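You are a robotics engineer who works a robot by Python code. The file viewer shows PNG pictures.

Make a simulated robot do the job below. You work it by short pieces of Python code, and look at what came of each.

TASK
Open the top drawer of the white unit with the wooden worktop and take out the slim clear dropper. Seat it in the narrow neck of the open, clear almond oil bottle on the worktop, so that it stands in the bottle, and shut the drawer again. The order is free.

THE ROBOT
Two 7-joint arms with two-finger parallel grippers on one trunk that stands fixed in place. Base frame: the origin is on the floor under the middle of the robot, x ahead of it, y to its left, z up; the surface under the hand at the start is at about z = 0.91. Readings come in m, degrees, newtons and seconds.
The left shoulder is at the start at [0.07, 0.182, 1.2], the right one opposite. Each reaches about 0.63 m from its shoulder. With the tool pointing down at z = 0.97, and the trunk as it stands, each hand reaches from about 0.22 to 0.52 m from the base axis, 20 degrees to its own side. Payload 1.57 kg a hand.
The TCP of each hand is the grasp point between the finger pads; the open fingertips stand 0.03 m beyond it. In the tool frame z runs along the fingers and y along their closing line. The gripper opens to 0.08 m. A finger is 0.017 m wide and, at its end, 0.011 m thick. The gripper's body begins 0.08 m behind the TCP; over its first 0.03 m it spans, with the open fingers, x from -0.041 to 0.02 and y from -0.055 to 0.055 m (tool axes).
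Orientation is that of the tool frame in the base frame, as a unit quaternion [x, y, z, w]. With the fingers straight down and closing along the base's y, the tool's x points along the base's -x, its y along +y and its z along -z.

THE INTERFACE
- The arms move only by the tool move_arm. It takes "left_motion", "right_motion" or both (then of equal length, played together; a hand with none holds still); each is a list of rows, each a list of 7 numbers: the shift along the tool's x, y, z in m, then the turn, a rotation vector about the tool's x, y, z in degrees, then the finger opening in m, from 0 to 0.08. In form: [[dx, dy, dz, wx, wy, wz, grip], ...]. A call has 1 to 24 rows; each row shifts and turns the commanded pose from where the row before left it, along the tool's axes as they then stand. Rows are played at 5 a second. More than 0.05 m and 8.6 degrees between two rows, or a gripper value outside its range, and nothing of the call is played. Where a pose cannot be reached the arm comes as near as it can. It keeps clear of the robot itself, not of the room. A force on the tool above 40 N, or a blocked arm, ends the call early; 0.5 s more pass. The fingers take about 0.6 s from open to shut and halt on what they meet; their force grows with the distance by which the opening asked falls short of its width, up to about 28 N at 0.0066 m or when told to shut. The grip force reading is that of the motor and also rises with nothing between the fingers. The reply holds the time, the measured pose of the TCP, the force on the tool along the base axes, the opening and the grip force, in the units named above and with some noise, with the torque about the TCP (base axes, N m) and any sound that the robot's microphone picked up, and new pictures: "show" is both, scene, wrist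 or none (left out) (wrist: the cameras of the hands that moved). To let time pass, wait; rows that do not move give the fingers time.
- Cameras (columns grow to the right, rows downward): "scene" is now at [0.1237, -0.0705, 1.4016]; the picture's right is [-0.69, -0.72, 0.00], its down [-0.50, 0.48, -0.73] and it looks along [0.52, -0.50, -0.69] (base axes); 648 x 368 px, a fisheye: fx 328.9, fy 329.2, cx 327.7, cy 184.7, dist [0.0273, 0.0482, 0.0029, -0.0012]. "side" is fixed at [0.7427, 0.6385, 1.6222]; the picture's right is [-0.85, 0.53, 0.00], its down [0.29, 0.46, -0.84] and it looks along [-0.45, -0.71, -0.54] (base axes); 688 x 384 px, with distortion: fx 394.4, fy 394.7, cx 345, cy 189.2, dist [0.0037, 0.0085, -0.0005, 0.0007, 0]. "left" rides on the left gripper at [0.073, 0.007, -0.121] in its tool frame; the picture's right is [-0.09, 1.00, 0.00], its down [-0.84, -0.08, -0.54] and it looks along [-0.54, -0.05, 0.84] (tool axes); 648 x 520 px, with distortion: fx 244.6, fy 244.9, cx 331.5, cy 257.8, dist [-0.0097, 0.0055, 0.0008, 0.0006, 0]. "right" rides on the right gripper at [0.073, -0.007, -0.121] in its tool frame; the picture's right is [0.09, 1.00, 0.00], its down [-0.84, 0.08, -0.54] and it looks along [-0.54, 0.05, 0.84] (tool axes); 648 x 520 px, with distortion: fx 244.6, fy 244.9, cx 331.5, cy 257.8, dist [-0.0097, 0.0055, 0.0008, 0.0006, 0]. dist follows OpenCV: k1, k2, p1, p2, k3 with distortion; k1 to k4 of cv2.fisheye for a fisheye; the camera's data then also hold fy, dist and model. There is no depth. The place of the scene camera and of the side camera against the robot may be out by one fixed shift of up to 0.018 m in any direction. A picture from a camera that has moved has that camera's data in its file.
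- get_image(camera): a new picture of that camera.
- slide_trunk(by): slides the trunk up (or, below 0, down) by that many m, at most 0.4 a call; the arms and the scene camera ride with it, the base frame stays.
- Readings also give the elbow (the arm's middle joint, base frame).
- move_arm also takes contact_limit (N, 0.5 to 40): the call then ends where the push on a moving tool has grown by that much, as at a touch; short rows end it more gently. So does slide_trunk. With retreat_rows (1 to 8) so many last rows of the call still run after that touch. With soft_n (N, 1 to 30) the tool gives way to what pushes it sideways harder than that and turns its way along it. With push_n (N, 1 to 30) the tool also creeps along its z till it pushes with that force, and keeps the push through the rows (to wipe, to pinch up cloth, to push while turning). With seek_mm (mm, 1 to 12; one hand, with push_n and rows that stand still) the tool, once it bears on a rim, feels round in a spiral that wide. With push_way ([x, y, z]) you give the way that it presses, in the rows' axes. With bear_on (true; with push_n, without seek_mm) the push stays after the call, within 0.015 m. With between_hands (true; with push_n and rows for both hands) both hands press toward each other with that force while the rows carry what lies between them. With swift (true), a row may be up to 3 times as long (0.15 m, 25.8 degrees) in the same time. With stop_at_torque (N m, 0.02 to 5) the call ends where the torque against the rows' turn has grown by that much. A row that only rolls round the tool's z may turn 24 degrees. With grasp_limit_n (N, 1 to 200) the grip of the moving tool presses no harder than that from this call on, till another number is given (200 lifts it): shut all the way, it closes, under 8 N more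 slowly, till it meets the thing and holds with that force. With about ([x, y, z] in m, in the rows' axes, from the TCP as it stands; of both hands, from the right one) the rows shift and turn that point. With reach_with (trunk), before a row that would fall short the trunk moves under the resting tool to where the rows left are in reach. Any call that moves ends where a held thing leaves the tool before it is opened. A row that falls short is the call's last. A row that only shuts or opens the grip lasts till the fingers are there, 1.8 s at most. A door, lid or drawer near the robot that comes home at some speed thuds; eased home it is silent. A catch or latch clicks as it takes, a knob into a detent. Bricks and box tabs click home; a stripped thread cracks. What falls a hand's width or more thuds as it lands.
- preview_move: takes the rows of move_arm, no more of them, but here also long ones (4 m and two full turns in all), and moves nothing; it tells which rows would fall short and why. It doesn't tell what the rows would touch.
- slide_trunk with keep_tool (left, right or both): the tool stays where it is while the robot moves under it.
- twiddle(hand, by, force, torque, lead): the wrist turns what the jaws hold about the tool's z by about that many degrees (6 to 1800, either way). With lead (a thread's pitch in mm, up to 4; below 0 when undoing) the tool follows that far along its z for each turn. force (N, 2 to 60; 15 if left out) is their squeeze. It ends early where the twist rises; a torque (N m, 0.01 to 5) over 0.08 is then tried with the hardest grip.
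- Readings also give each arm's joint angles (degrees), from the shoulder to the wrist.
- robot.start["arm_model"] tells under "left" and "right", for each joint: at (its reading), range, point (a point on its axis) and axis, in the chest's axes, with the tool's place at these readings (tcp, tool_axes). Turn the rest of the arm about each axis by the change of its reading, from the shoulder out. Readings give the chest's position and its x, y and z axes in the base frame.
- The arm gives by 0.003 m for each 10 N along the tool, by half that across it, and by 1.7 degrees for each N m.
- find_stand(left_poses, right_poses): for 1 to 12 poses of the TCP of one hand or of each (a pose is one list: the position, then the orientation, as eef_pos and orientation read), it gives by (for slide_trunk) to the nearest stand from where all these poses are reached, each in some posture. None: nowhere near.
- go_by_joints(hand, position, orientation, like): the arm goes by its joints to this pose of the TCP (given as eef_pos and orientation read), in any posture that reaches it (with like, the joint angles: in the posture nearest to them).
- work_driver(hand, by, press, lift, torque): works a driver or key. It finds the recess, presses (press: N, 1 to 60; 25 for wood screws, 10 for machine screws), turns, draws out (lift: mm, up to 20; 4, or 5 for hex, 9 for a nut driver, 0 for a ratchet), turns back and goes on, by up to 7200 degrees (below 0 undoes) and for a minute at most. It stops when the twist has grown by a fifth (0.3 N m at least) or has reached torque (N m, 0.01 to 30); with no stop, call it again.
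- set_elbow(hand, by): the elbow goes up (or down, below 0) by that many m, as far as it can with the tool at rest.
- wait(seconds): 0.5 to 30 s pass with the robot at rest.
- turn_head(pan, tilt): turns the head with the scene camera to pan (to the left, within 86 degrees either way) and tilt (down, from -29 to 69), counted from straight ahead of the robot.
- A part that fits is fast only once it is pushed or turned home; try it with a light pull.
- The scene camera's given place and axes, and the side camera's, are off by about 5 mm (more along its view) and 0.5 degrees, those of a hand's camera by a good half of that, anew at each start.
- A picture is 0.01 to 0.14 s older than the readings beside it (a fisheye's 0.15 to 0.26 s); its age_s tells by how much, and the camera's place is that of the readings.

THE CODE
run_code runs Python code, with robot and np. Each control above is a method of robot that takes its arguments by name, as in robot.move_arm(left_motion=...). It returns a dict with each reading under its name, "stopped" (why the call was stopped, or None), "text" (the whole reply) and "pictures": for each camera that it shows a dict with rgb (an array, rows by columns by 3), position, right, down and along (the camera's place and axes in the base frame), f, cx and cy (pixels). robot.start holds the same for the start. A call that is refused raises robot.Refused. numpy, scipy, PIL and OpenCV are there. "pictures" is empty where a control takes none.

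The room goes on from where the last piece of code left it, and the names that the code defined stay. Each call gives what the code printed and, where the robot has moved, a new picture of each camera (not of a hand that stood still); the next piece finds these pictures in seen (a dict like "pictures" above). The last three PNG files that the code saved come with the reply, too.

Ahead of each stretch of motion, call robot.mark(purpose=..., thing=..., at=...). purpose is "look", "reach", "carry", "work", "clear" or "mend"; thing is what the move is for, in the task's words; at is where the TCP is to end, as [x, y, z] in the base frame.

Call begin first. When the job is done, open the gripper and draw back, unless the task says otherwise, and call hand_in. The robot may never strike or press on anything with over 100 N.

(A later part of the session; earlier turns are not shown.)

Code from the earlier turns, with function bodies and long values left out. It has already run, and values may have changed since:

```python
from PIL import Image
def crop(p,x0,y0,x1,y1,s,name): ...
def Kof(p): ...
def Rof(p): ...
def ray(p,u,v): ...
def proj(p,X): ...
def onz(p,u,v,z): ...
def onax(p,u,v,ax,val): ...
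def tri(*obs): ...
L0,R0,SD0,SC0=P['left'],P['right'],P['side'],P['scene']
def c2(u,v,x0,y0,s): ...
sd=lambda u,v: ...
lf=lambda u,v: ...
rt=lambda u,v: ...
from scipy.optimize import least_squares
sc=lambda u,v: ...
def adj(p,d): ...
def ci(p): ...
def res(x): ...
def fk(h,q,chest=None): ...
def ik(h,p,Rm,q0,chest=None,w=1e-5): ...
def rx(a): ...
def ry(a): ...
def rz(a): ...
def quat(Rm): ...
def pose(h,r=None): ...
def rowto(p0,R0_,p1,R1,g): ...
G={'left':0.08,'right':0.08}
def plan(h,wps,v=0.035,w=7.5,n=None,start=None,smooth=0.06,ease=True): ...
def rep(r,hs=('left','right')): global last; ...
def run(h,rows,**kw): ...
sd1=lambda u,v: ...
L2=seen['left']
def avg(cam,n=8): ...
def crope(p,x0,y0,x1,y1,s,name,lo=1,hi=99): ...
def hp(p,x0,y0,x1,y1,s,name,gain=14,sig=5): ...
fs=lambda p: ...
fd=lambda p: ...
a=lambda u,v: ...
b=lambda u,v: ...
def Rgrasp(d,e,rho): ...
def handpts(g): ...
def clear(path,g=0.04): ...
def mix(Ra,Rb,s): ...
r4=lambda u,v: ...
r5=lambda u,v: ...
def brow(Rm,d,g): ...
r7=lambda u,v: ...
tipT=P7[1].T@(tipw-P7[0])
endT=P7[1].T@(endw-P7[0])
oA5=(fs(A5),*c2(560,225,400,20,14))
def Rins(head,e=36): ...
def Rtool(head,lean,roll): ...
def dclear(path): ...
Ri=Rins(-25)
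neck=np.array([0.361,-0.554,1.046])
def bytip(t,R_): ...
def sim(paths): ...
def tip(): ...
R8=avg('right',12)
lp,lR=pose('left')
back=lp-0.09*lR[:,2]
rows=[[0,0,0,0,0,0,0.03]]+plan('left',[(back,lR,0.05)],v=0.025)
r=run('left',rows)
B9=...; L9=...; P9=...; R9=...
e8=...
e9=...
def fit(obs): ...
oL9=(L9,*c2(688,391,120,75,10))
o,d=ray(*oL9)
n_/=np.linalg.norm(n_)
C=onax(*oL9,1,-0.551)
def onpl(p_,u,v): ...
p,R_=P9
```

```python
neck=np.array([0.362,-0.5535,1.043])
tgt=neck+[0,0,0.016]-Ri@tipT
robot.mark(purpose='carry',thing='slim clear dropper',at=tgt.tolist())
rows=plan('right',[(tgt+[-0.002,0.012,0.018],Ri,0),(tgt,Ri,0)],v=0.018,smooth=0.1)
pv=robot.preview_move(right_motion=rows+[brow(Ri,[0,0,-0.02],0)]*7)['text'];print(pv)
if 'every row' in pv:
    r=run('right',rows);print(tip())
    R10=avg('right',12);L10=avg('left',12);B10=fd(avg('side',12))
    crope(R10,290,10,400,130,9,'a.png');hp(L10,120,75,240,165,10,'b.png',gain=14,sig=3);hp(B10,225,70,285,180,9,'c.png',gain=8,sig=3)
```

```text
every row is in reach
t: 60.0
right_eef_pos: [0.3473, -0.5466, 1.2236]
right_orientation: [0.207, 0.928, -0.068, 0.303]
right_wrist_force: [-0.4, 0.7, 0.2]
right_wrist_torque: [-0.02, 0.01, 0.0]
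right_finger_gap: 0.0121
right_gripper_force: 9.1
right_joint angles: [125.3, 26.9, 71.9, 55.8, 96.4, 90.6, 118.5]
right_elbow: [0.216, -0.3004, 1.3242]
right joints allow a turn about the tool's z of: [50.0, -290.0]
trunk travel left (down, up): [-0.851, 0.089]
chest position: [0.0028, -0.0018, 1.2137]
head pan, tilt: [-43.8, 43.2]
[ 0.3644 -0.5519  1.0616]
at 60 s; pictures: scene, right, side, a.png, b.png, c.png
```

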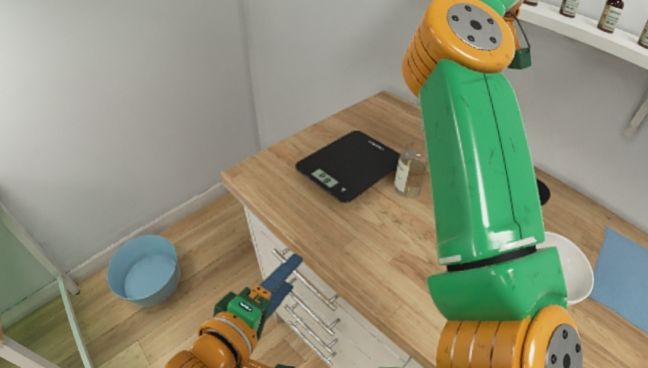

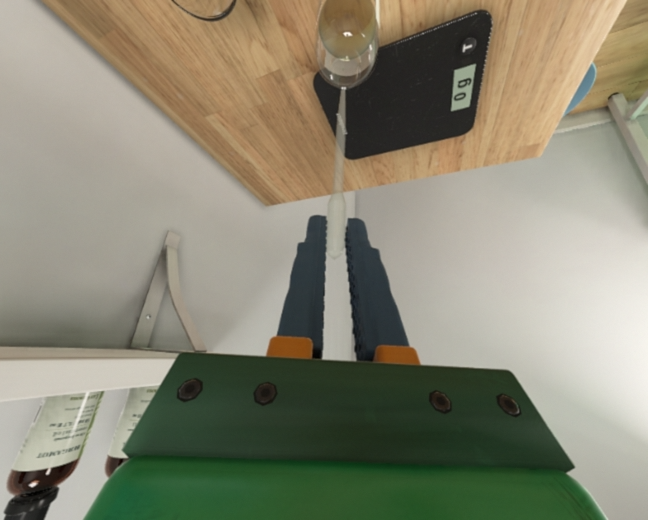

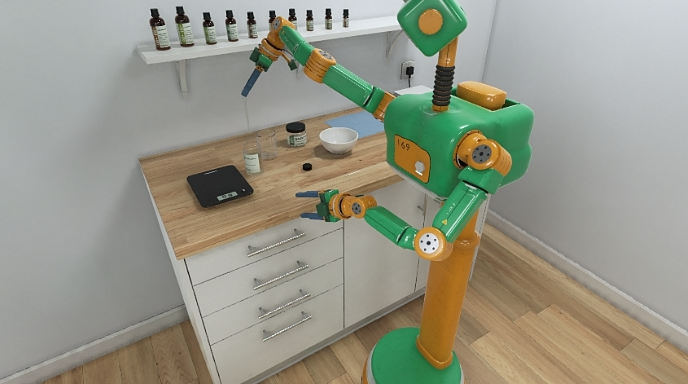

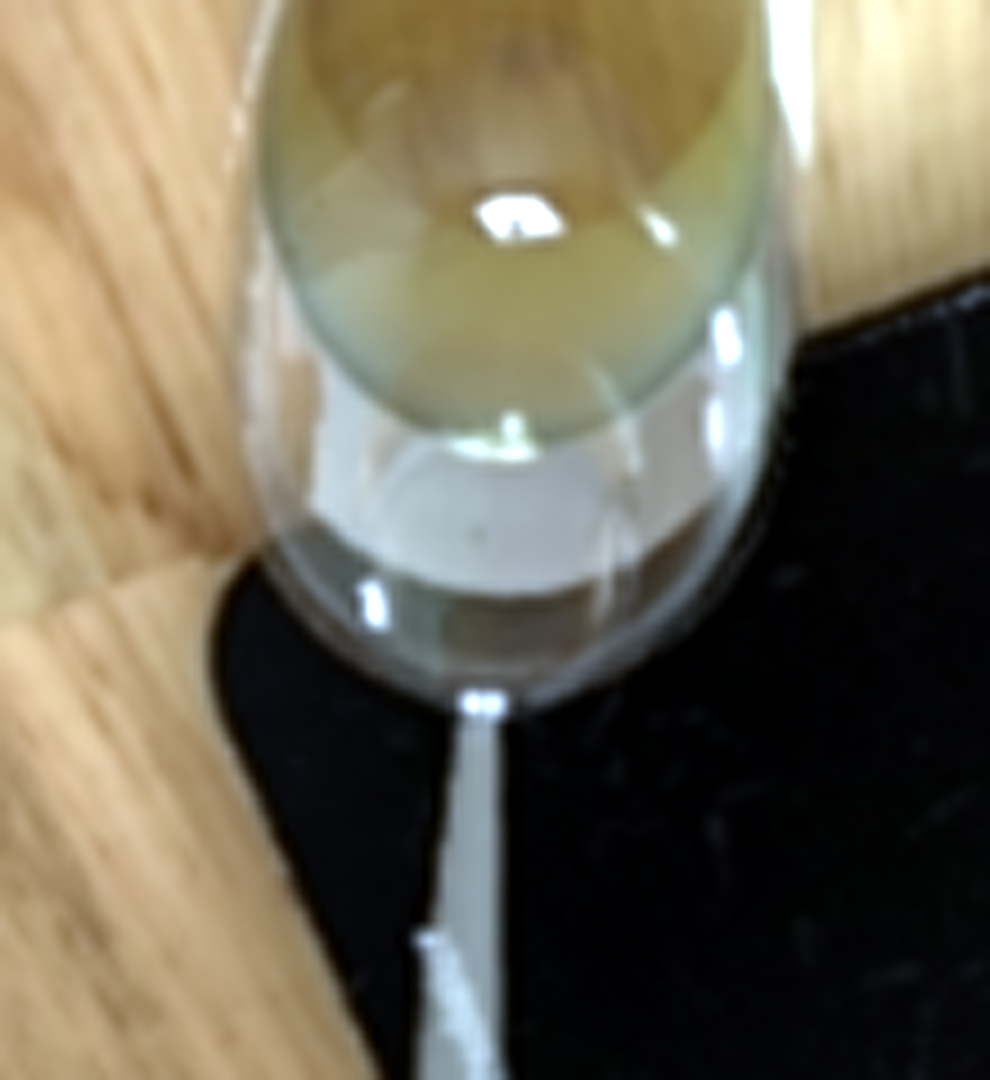

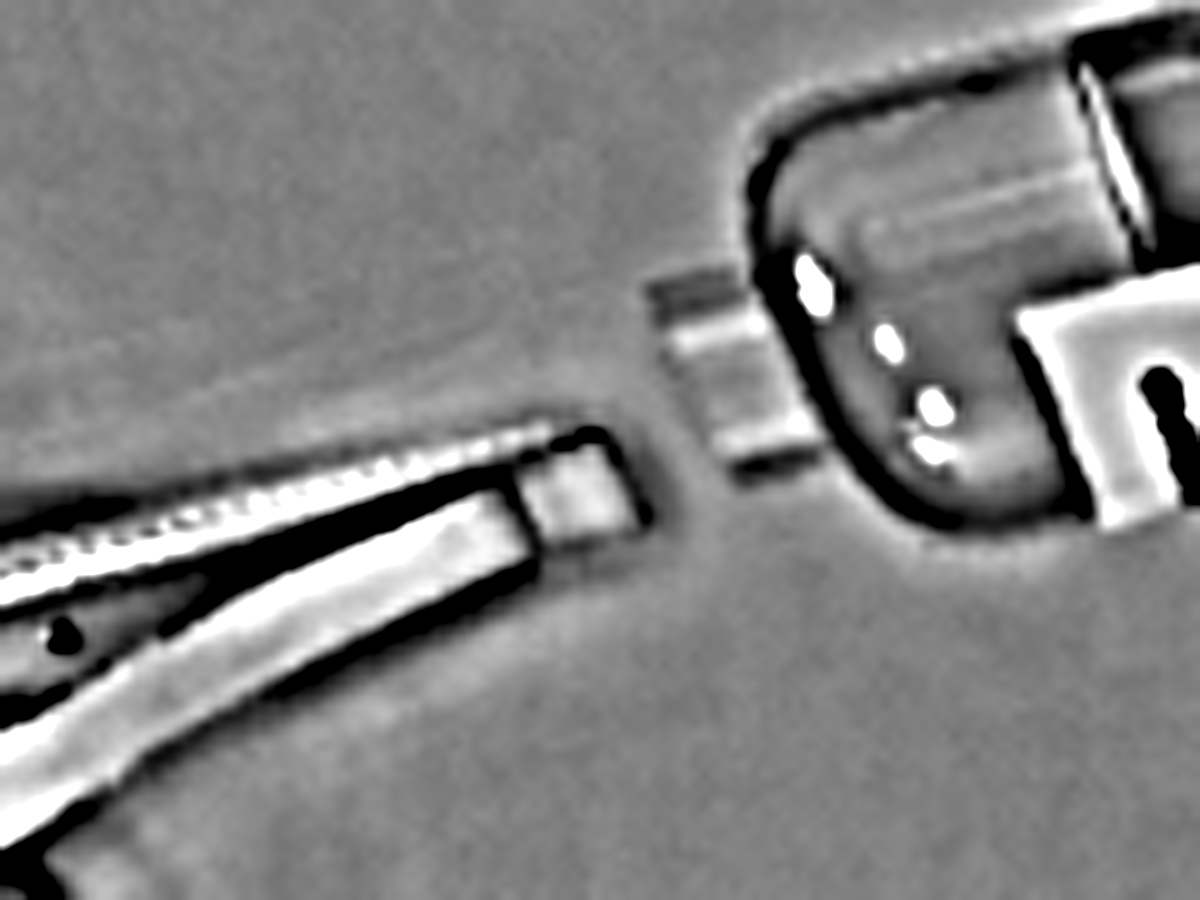

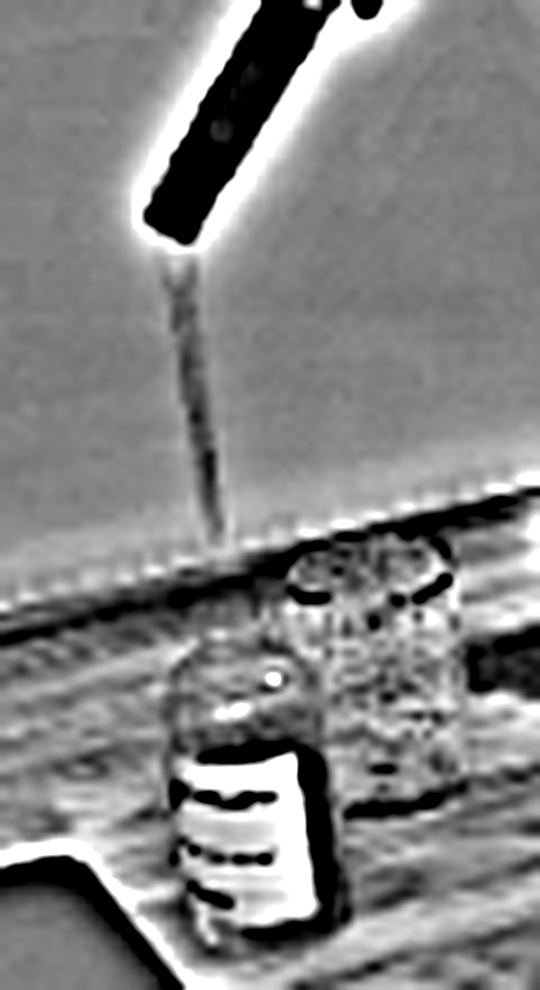

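```python
p,Rm=pose('right')
robot.mark(purpose='carry',thing='slim clear dropper',at=(p+[0,0,-0.147]).tolist())
r=run('right',plan('right',[(p+[0,0,-0.128],Rm,0)],v=0.009));print(tip())
R11=avg('right',8);L11=avg('left',8)
crope(R11,280,50,400,270,5,'a.png');crope(L11,120,55,300,165,7,'b.png');hp(L11,120,75,240,165,10,'c.png',gain=10,sig=3)
```

```text
t: 63.7
right_eef_pos: [0.3464, -0.5468, 1.0939]
right_orientation: [0.207, 0.928, -0.068, 0.303]
right_wrist_force: [-0.9, 0.0, 1.4]
right_wrist_torque: [0.04, 0.0, -0.05]
right_finger_gap: 0.0121
right_gripper_force: 9.3
right_joint angles: [108.1, 23.4, 90.2, 79.2, 108.1, 78.7, 98.1]
right_elbow: [0.2507, -0.288, 1.2707]
right joints allow a turn about the tool's z of: [70.0, -300.0]
trunk travel left (down, up): [-0.851, 0.089]
chest position: [0.0029, -0.0019, 1.2137]
head pan, tilt: [-43.8, 43.2]
[ 0.3635 -0.5521  0.9319]
at 64 s; pictures: scene, right, side, a.png, b.png, c.png
```

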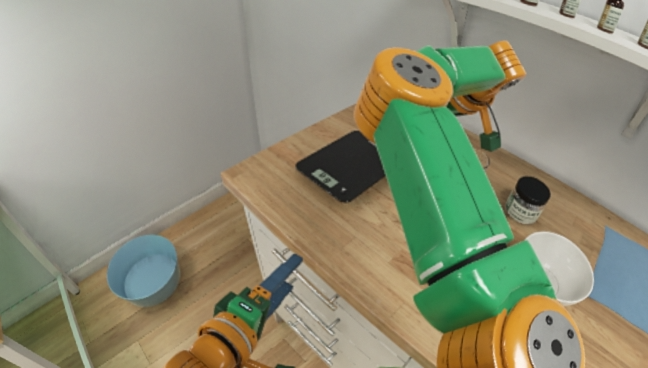

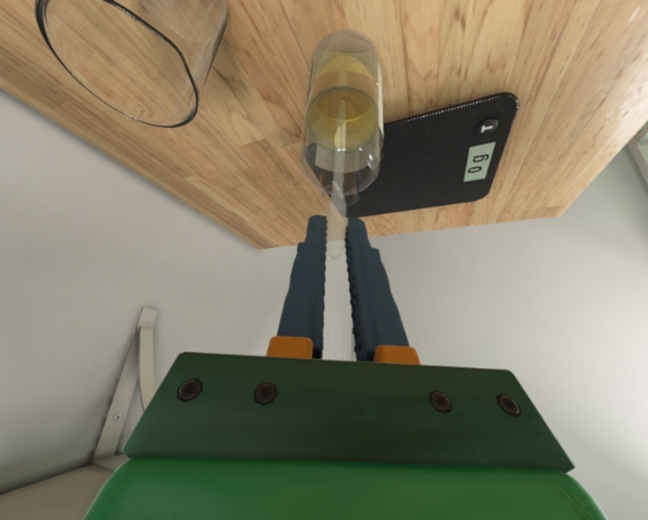

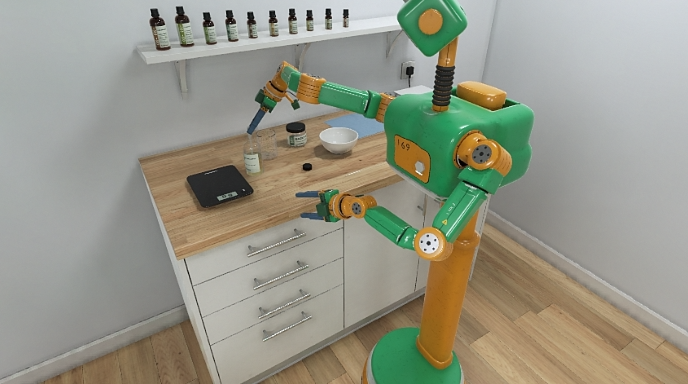

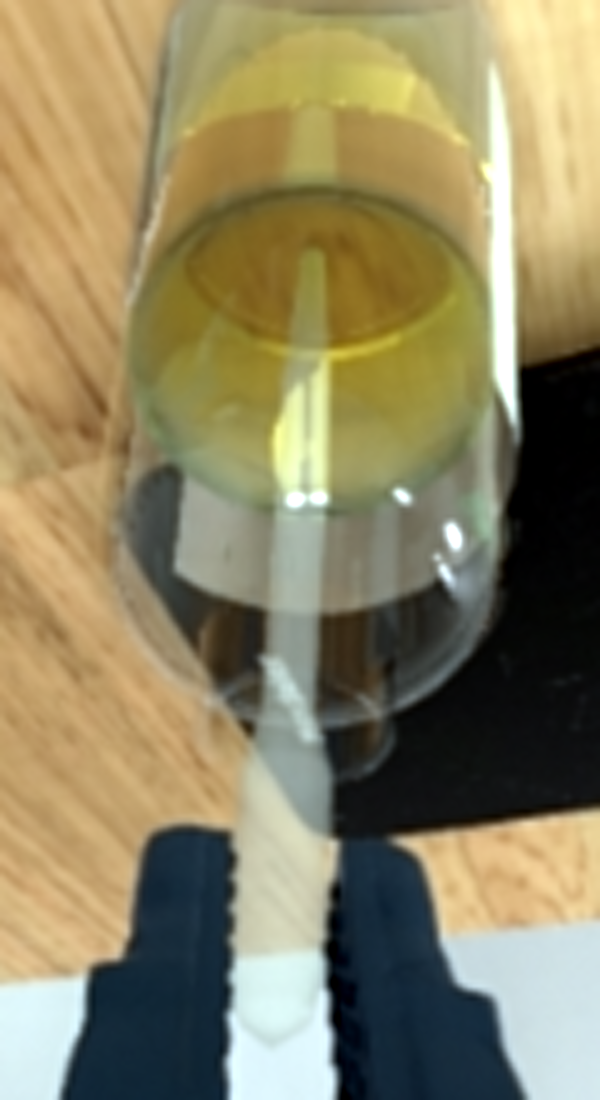

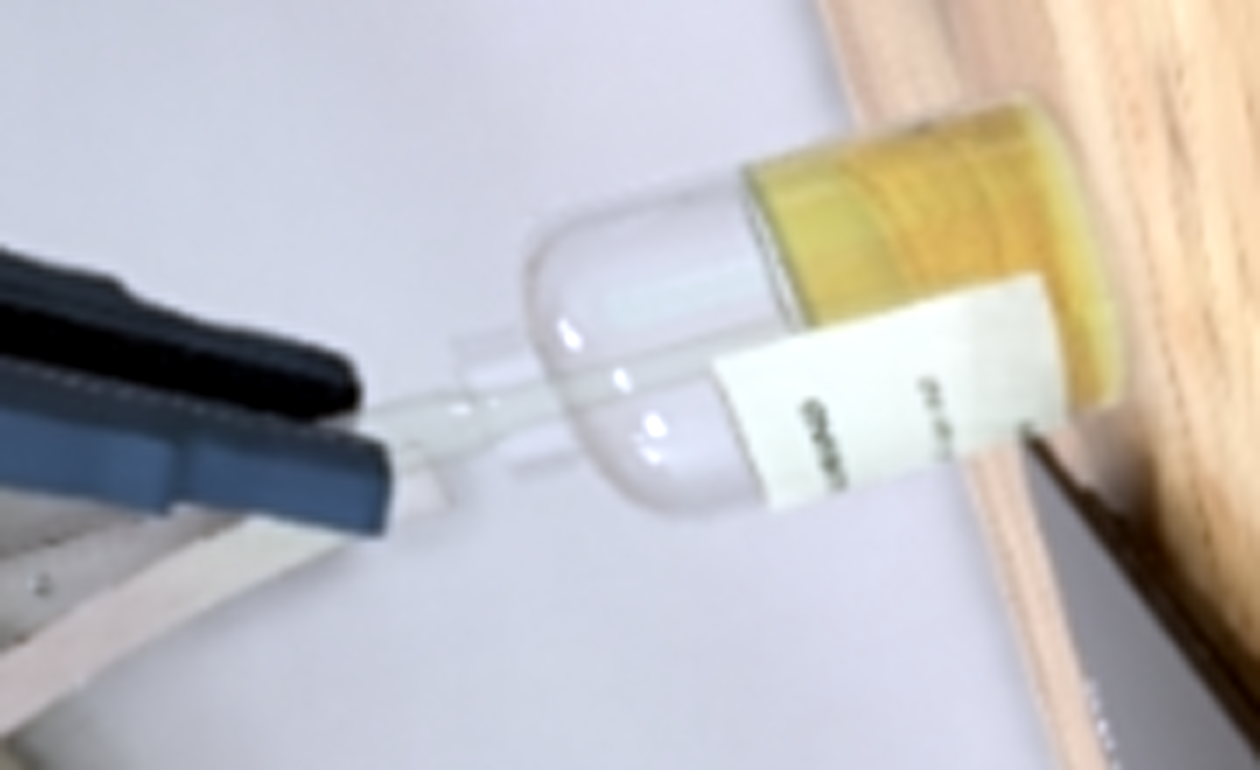

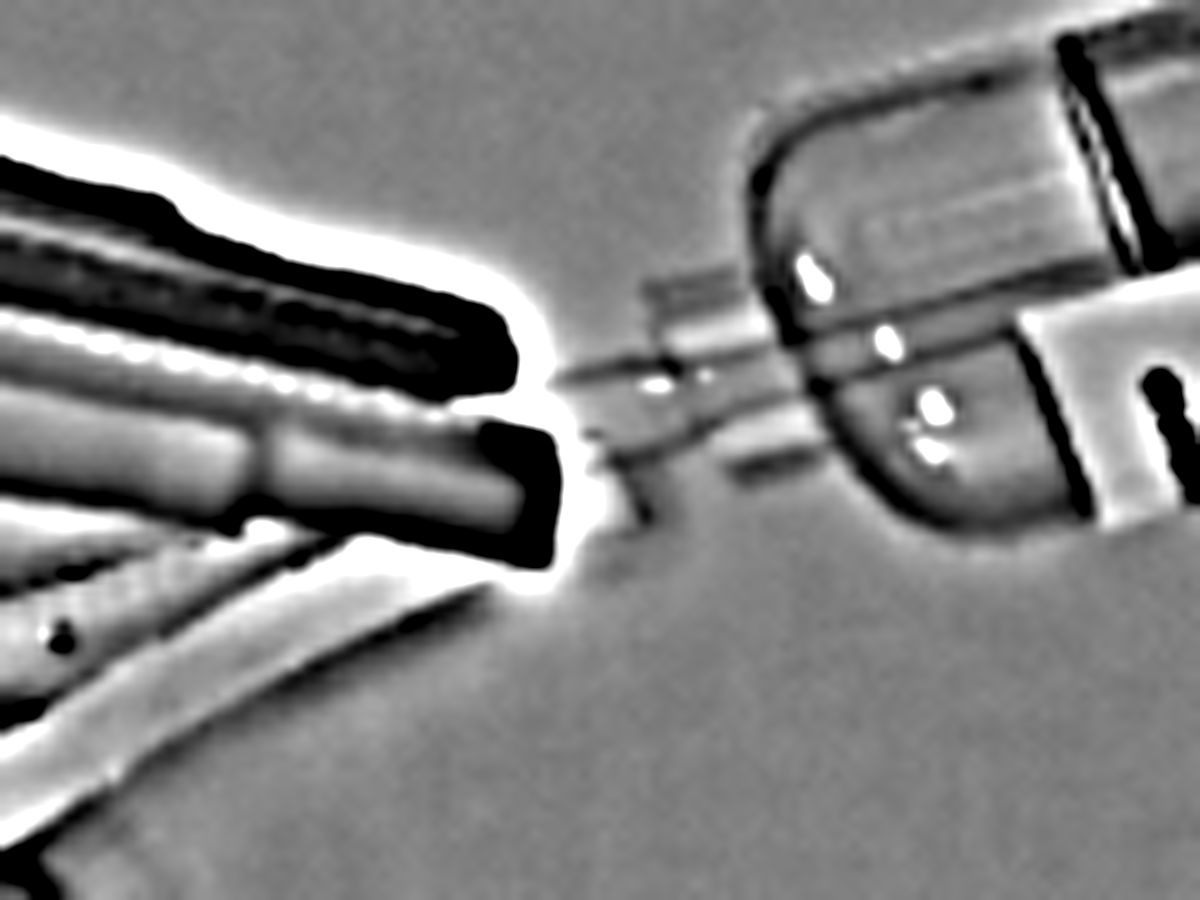

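```python
p,Rm=pose('right')
d=(np.array([0,0,-0.016])+0.0008*Rm[:,1])/6
r=run('right',[brow(Rm,d,0)]*6,contact_limit=2.5);print(tip())
R12=avg('right',4);L12=avg('left',4)
crope(R12,280,50,400,270,5,'a.png');crope(L12,120,55,300,165,7,'b.png')
```

```text
t: 65.2
right_eef_pos: [0.3432, -0.5462, 1.0775]
right_orientation: [0.207, 0.928, -0.069, 0.302]
right_wrist_force: [0.2, 0.0, 0.6]
right_wrist_torque: [0.04, 0.0, -0.01]
right_finger_gap: 0.0121
right_gripper_force: 9.0
right_joint angles: [106.3, 23.4, 92.8, 80.9, 110.0, 77.3, 95.8]
right_elbow: [0.2558, -0.2878, 1.2637]
right joints allow a turn about the tool's z of: [70.0, -300.0]
trunk travel left (down, up): [-0.851, 0.089]
chest position: [0.0029, -0.002, 1.2137]
head pan, tilt: [-43.8, 43.2]
[ 0.3599 -0.5518  0.9155]
at 65 s; pictures: scene, right, side, a.png, b.png
```

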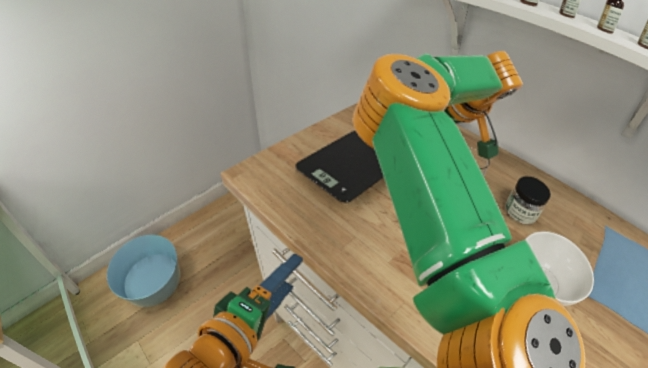

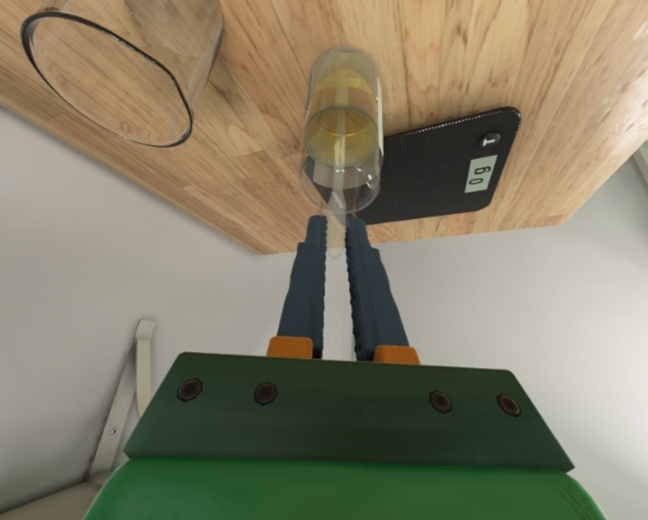

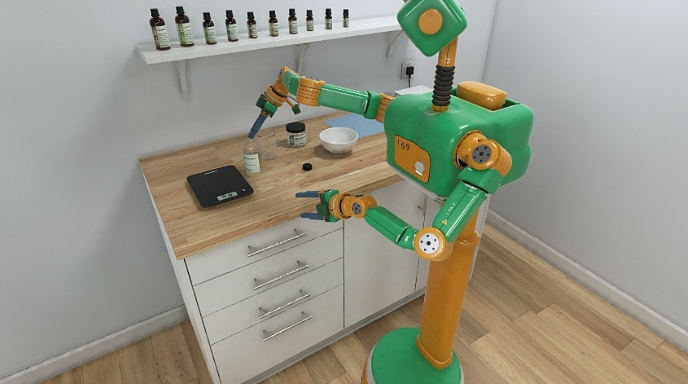

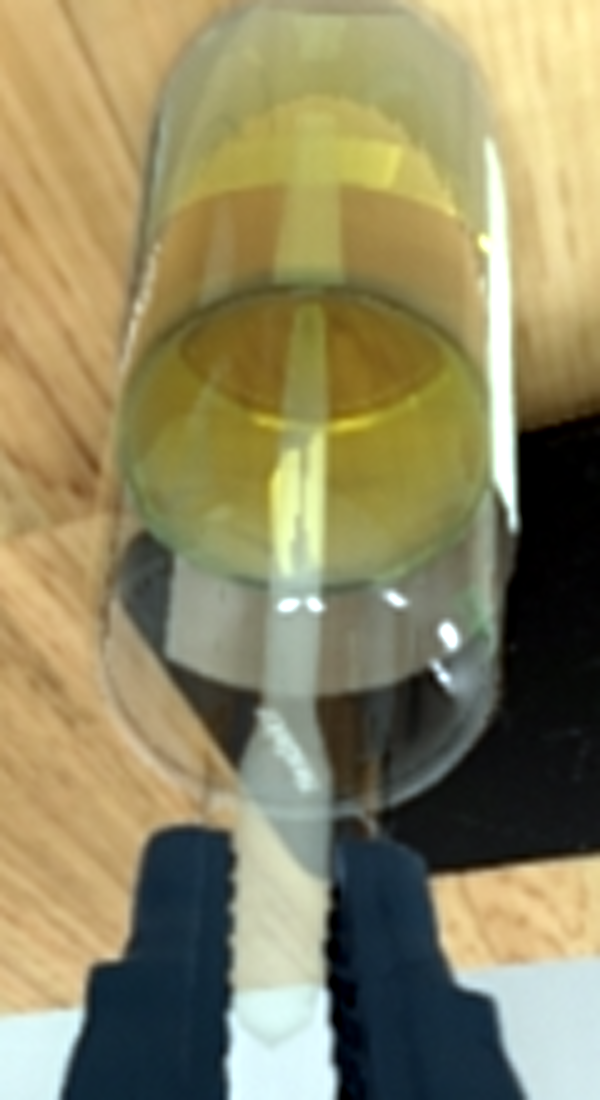

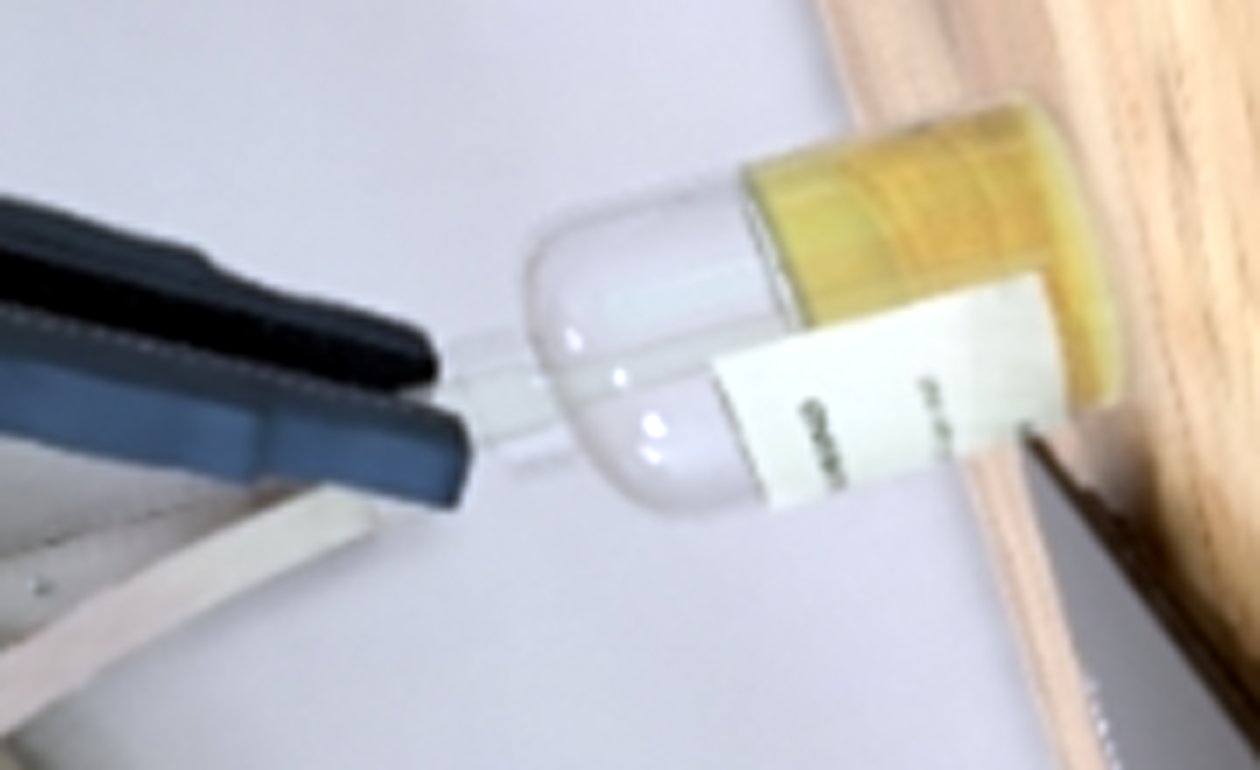

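```python
p,Rm=pose('right');tgt=p-0.10*Rm[:,2]+[0,0.02,0.03]
robot.mark(purpose='clear',thing='slim clear dropper',at=tgt.tolist())
G['right']=0.04
rows=[[0,0,0,0,0,0,0.04]]+plan('right',[(p-0.03*Rm[:,2]+[0,0,0.012],Rm,0.05),(tgt,Rm,0.07)],v=0.02)
print(robot.preview_move(right_motion=rows)['text'])
r=run('right',rows)
R13=avg('right',6);L13=avg('left',6);B13=avg('side',6)
crope(R13,260,50,400,230,6,'a.png');crope(L13,120,55,300,165,7,'b.png')
Image.fromarray(np.hstack([SD0['rgb'][110:300,170:350],B13['rgb'][110:300,170:350]])).resize((1440,760),Image.BICUBIC).save('c.png')
```

```text
every row is in reach
t: 67.9
right_eef_pos: [0.2895, -0.5027, 1.1867]
right_orientation: [0.205, 0.928, -0.067, 0.303]
right_wrist_force: [0.8, 0.2, 0.6]
right_wrist_torque: [0.02, 0.0, -0.01]
right_finger_gap: 0.0703
right_gripper_force: 0.2
right_joint angles: [120.9, 14.8, 72.0, 94.1, 96.0, 95.0, 93.2]
right_elbow: [0.2439, -0.259, 1.3245]
right joints allow a turn about the tool's z of: [70.0, -270.0]
trunk travel left (down, up): [-0.851, 0.089]
chest position: [0.0027, -0.0018, 1.214]
head pan, tilt: [-43.8, 43.2]
at 68 s; pictures: scene, right, side, a.png, b.png, c.png
```

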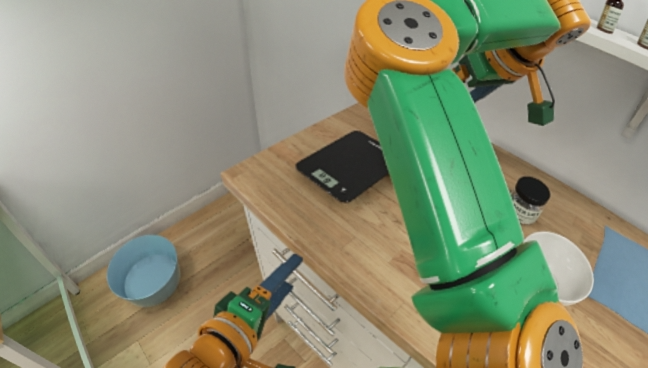

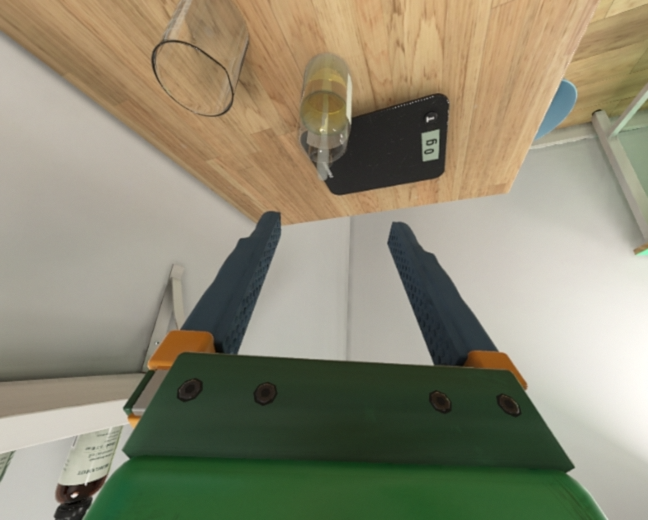

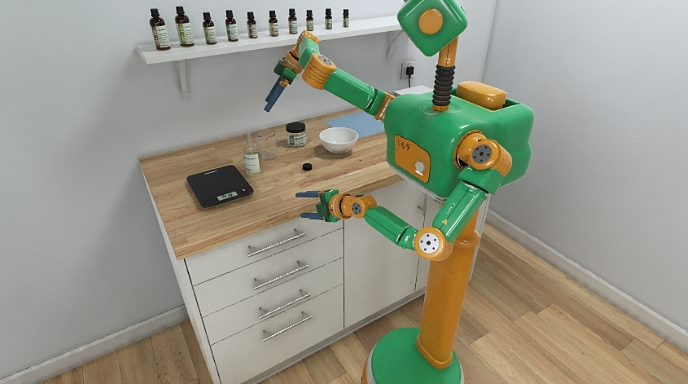

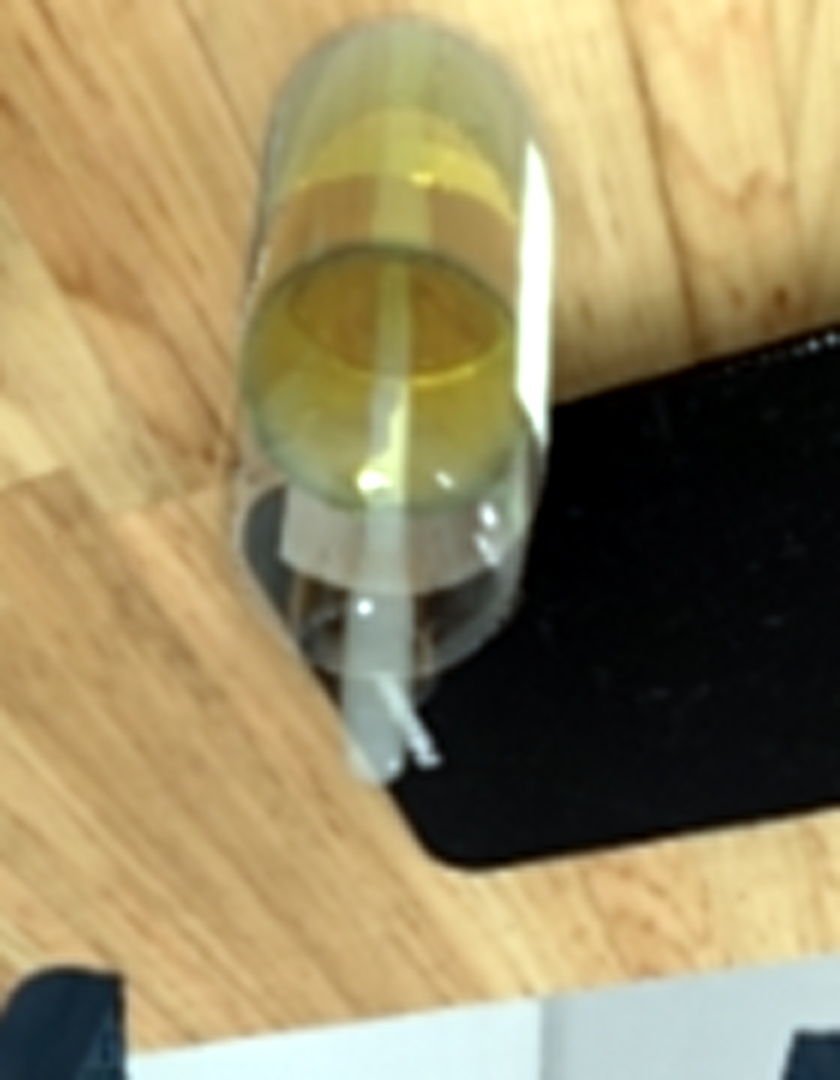

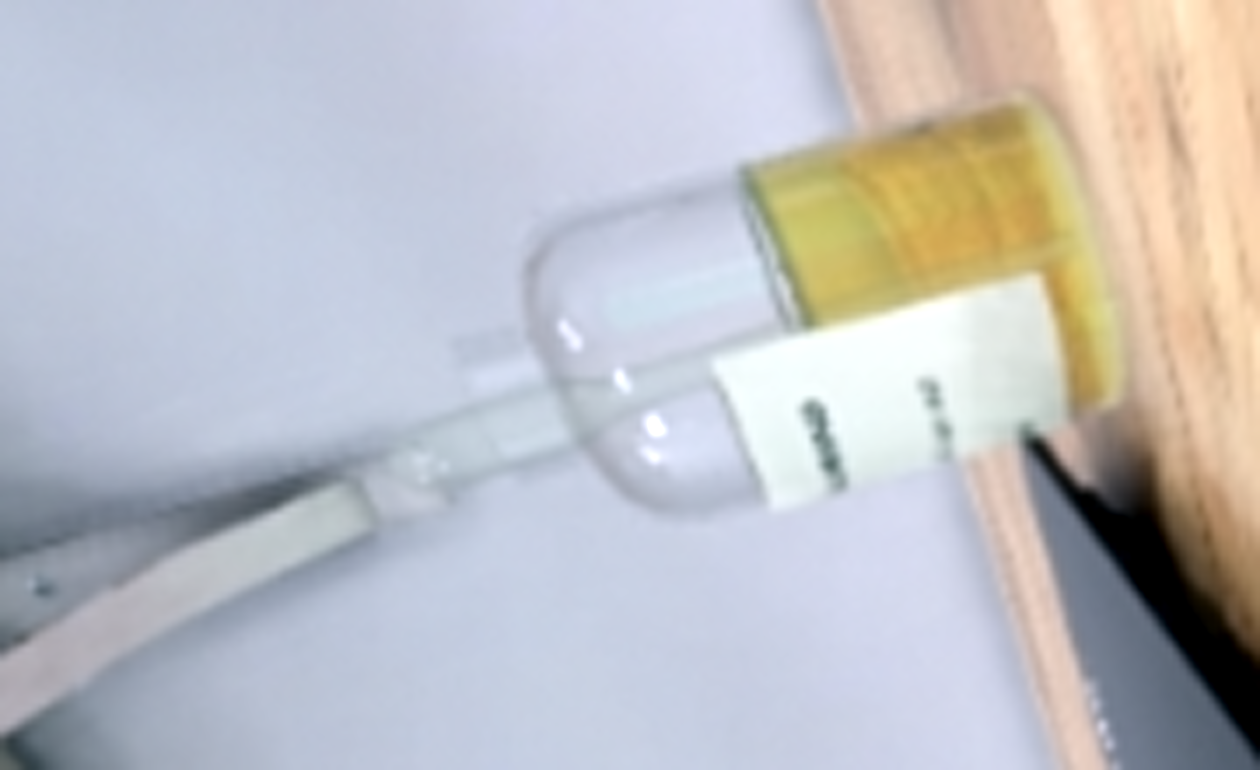

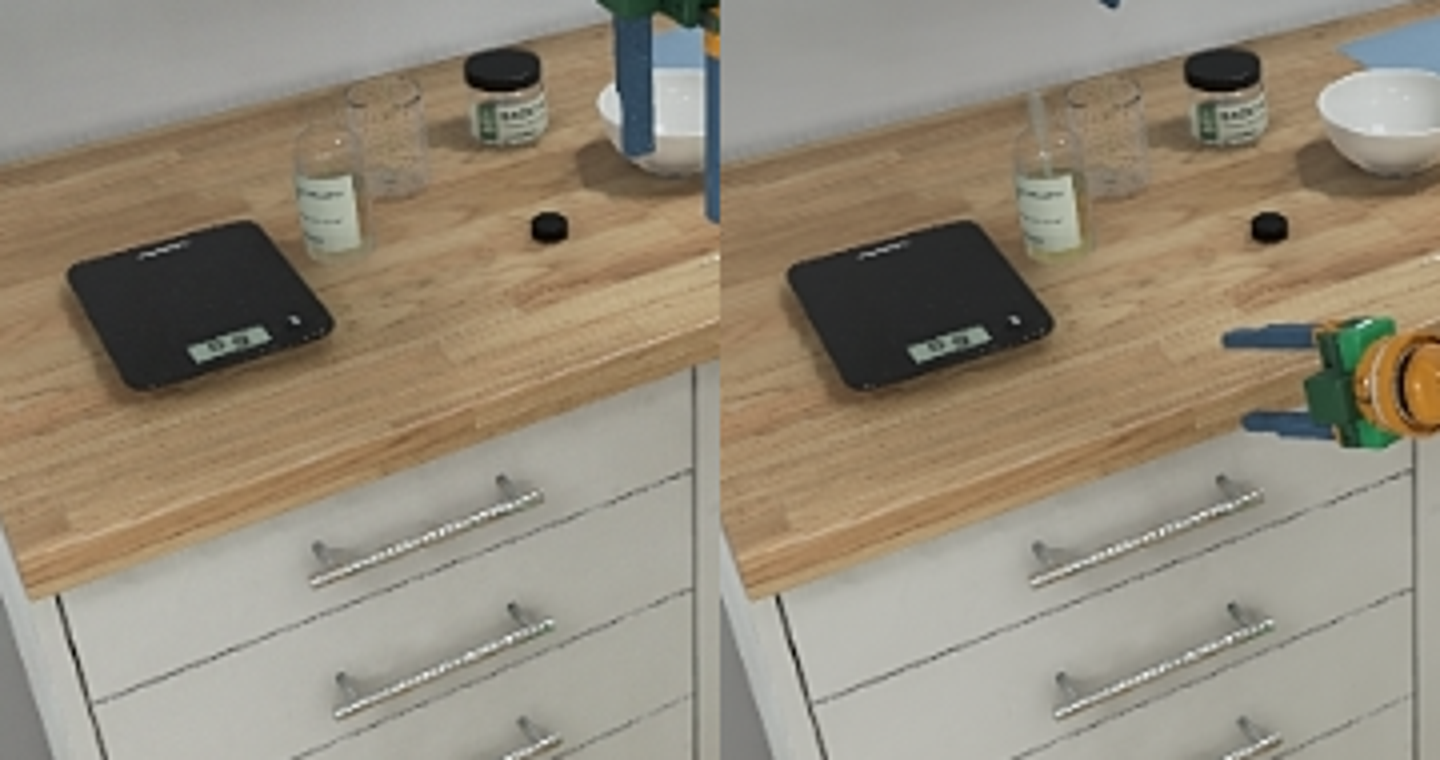

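Request:
hand_in()

```text
Handed in.
```

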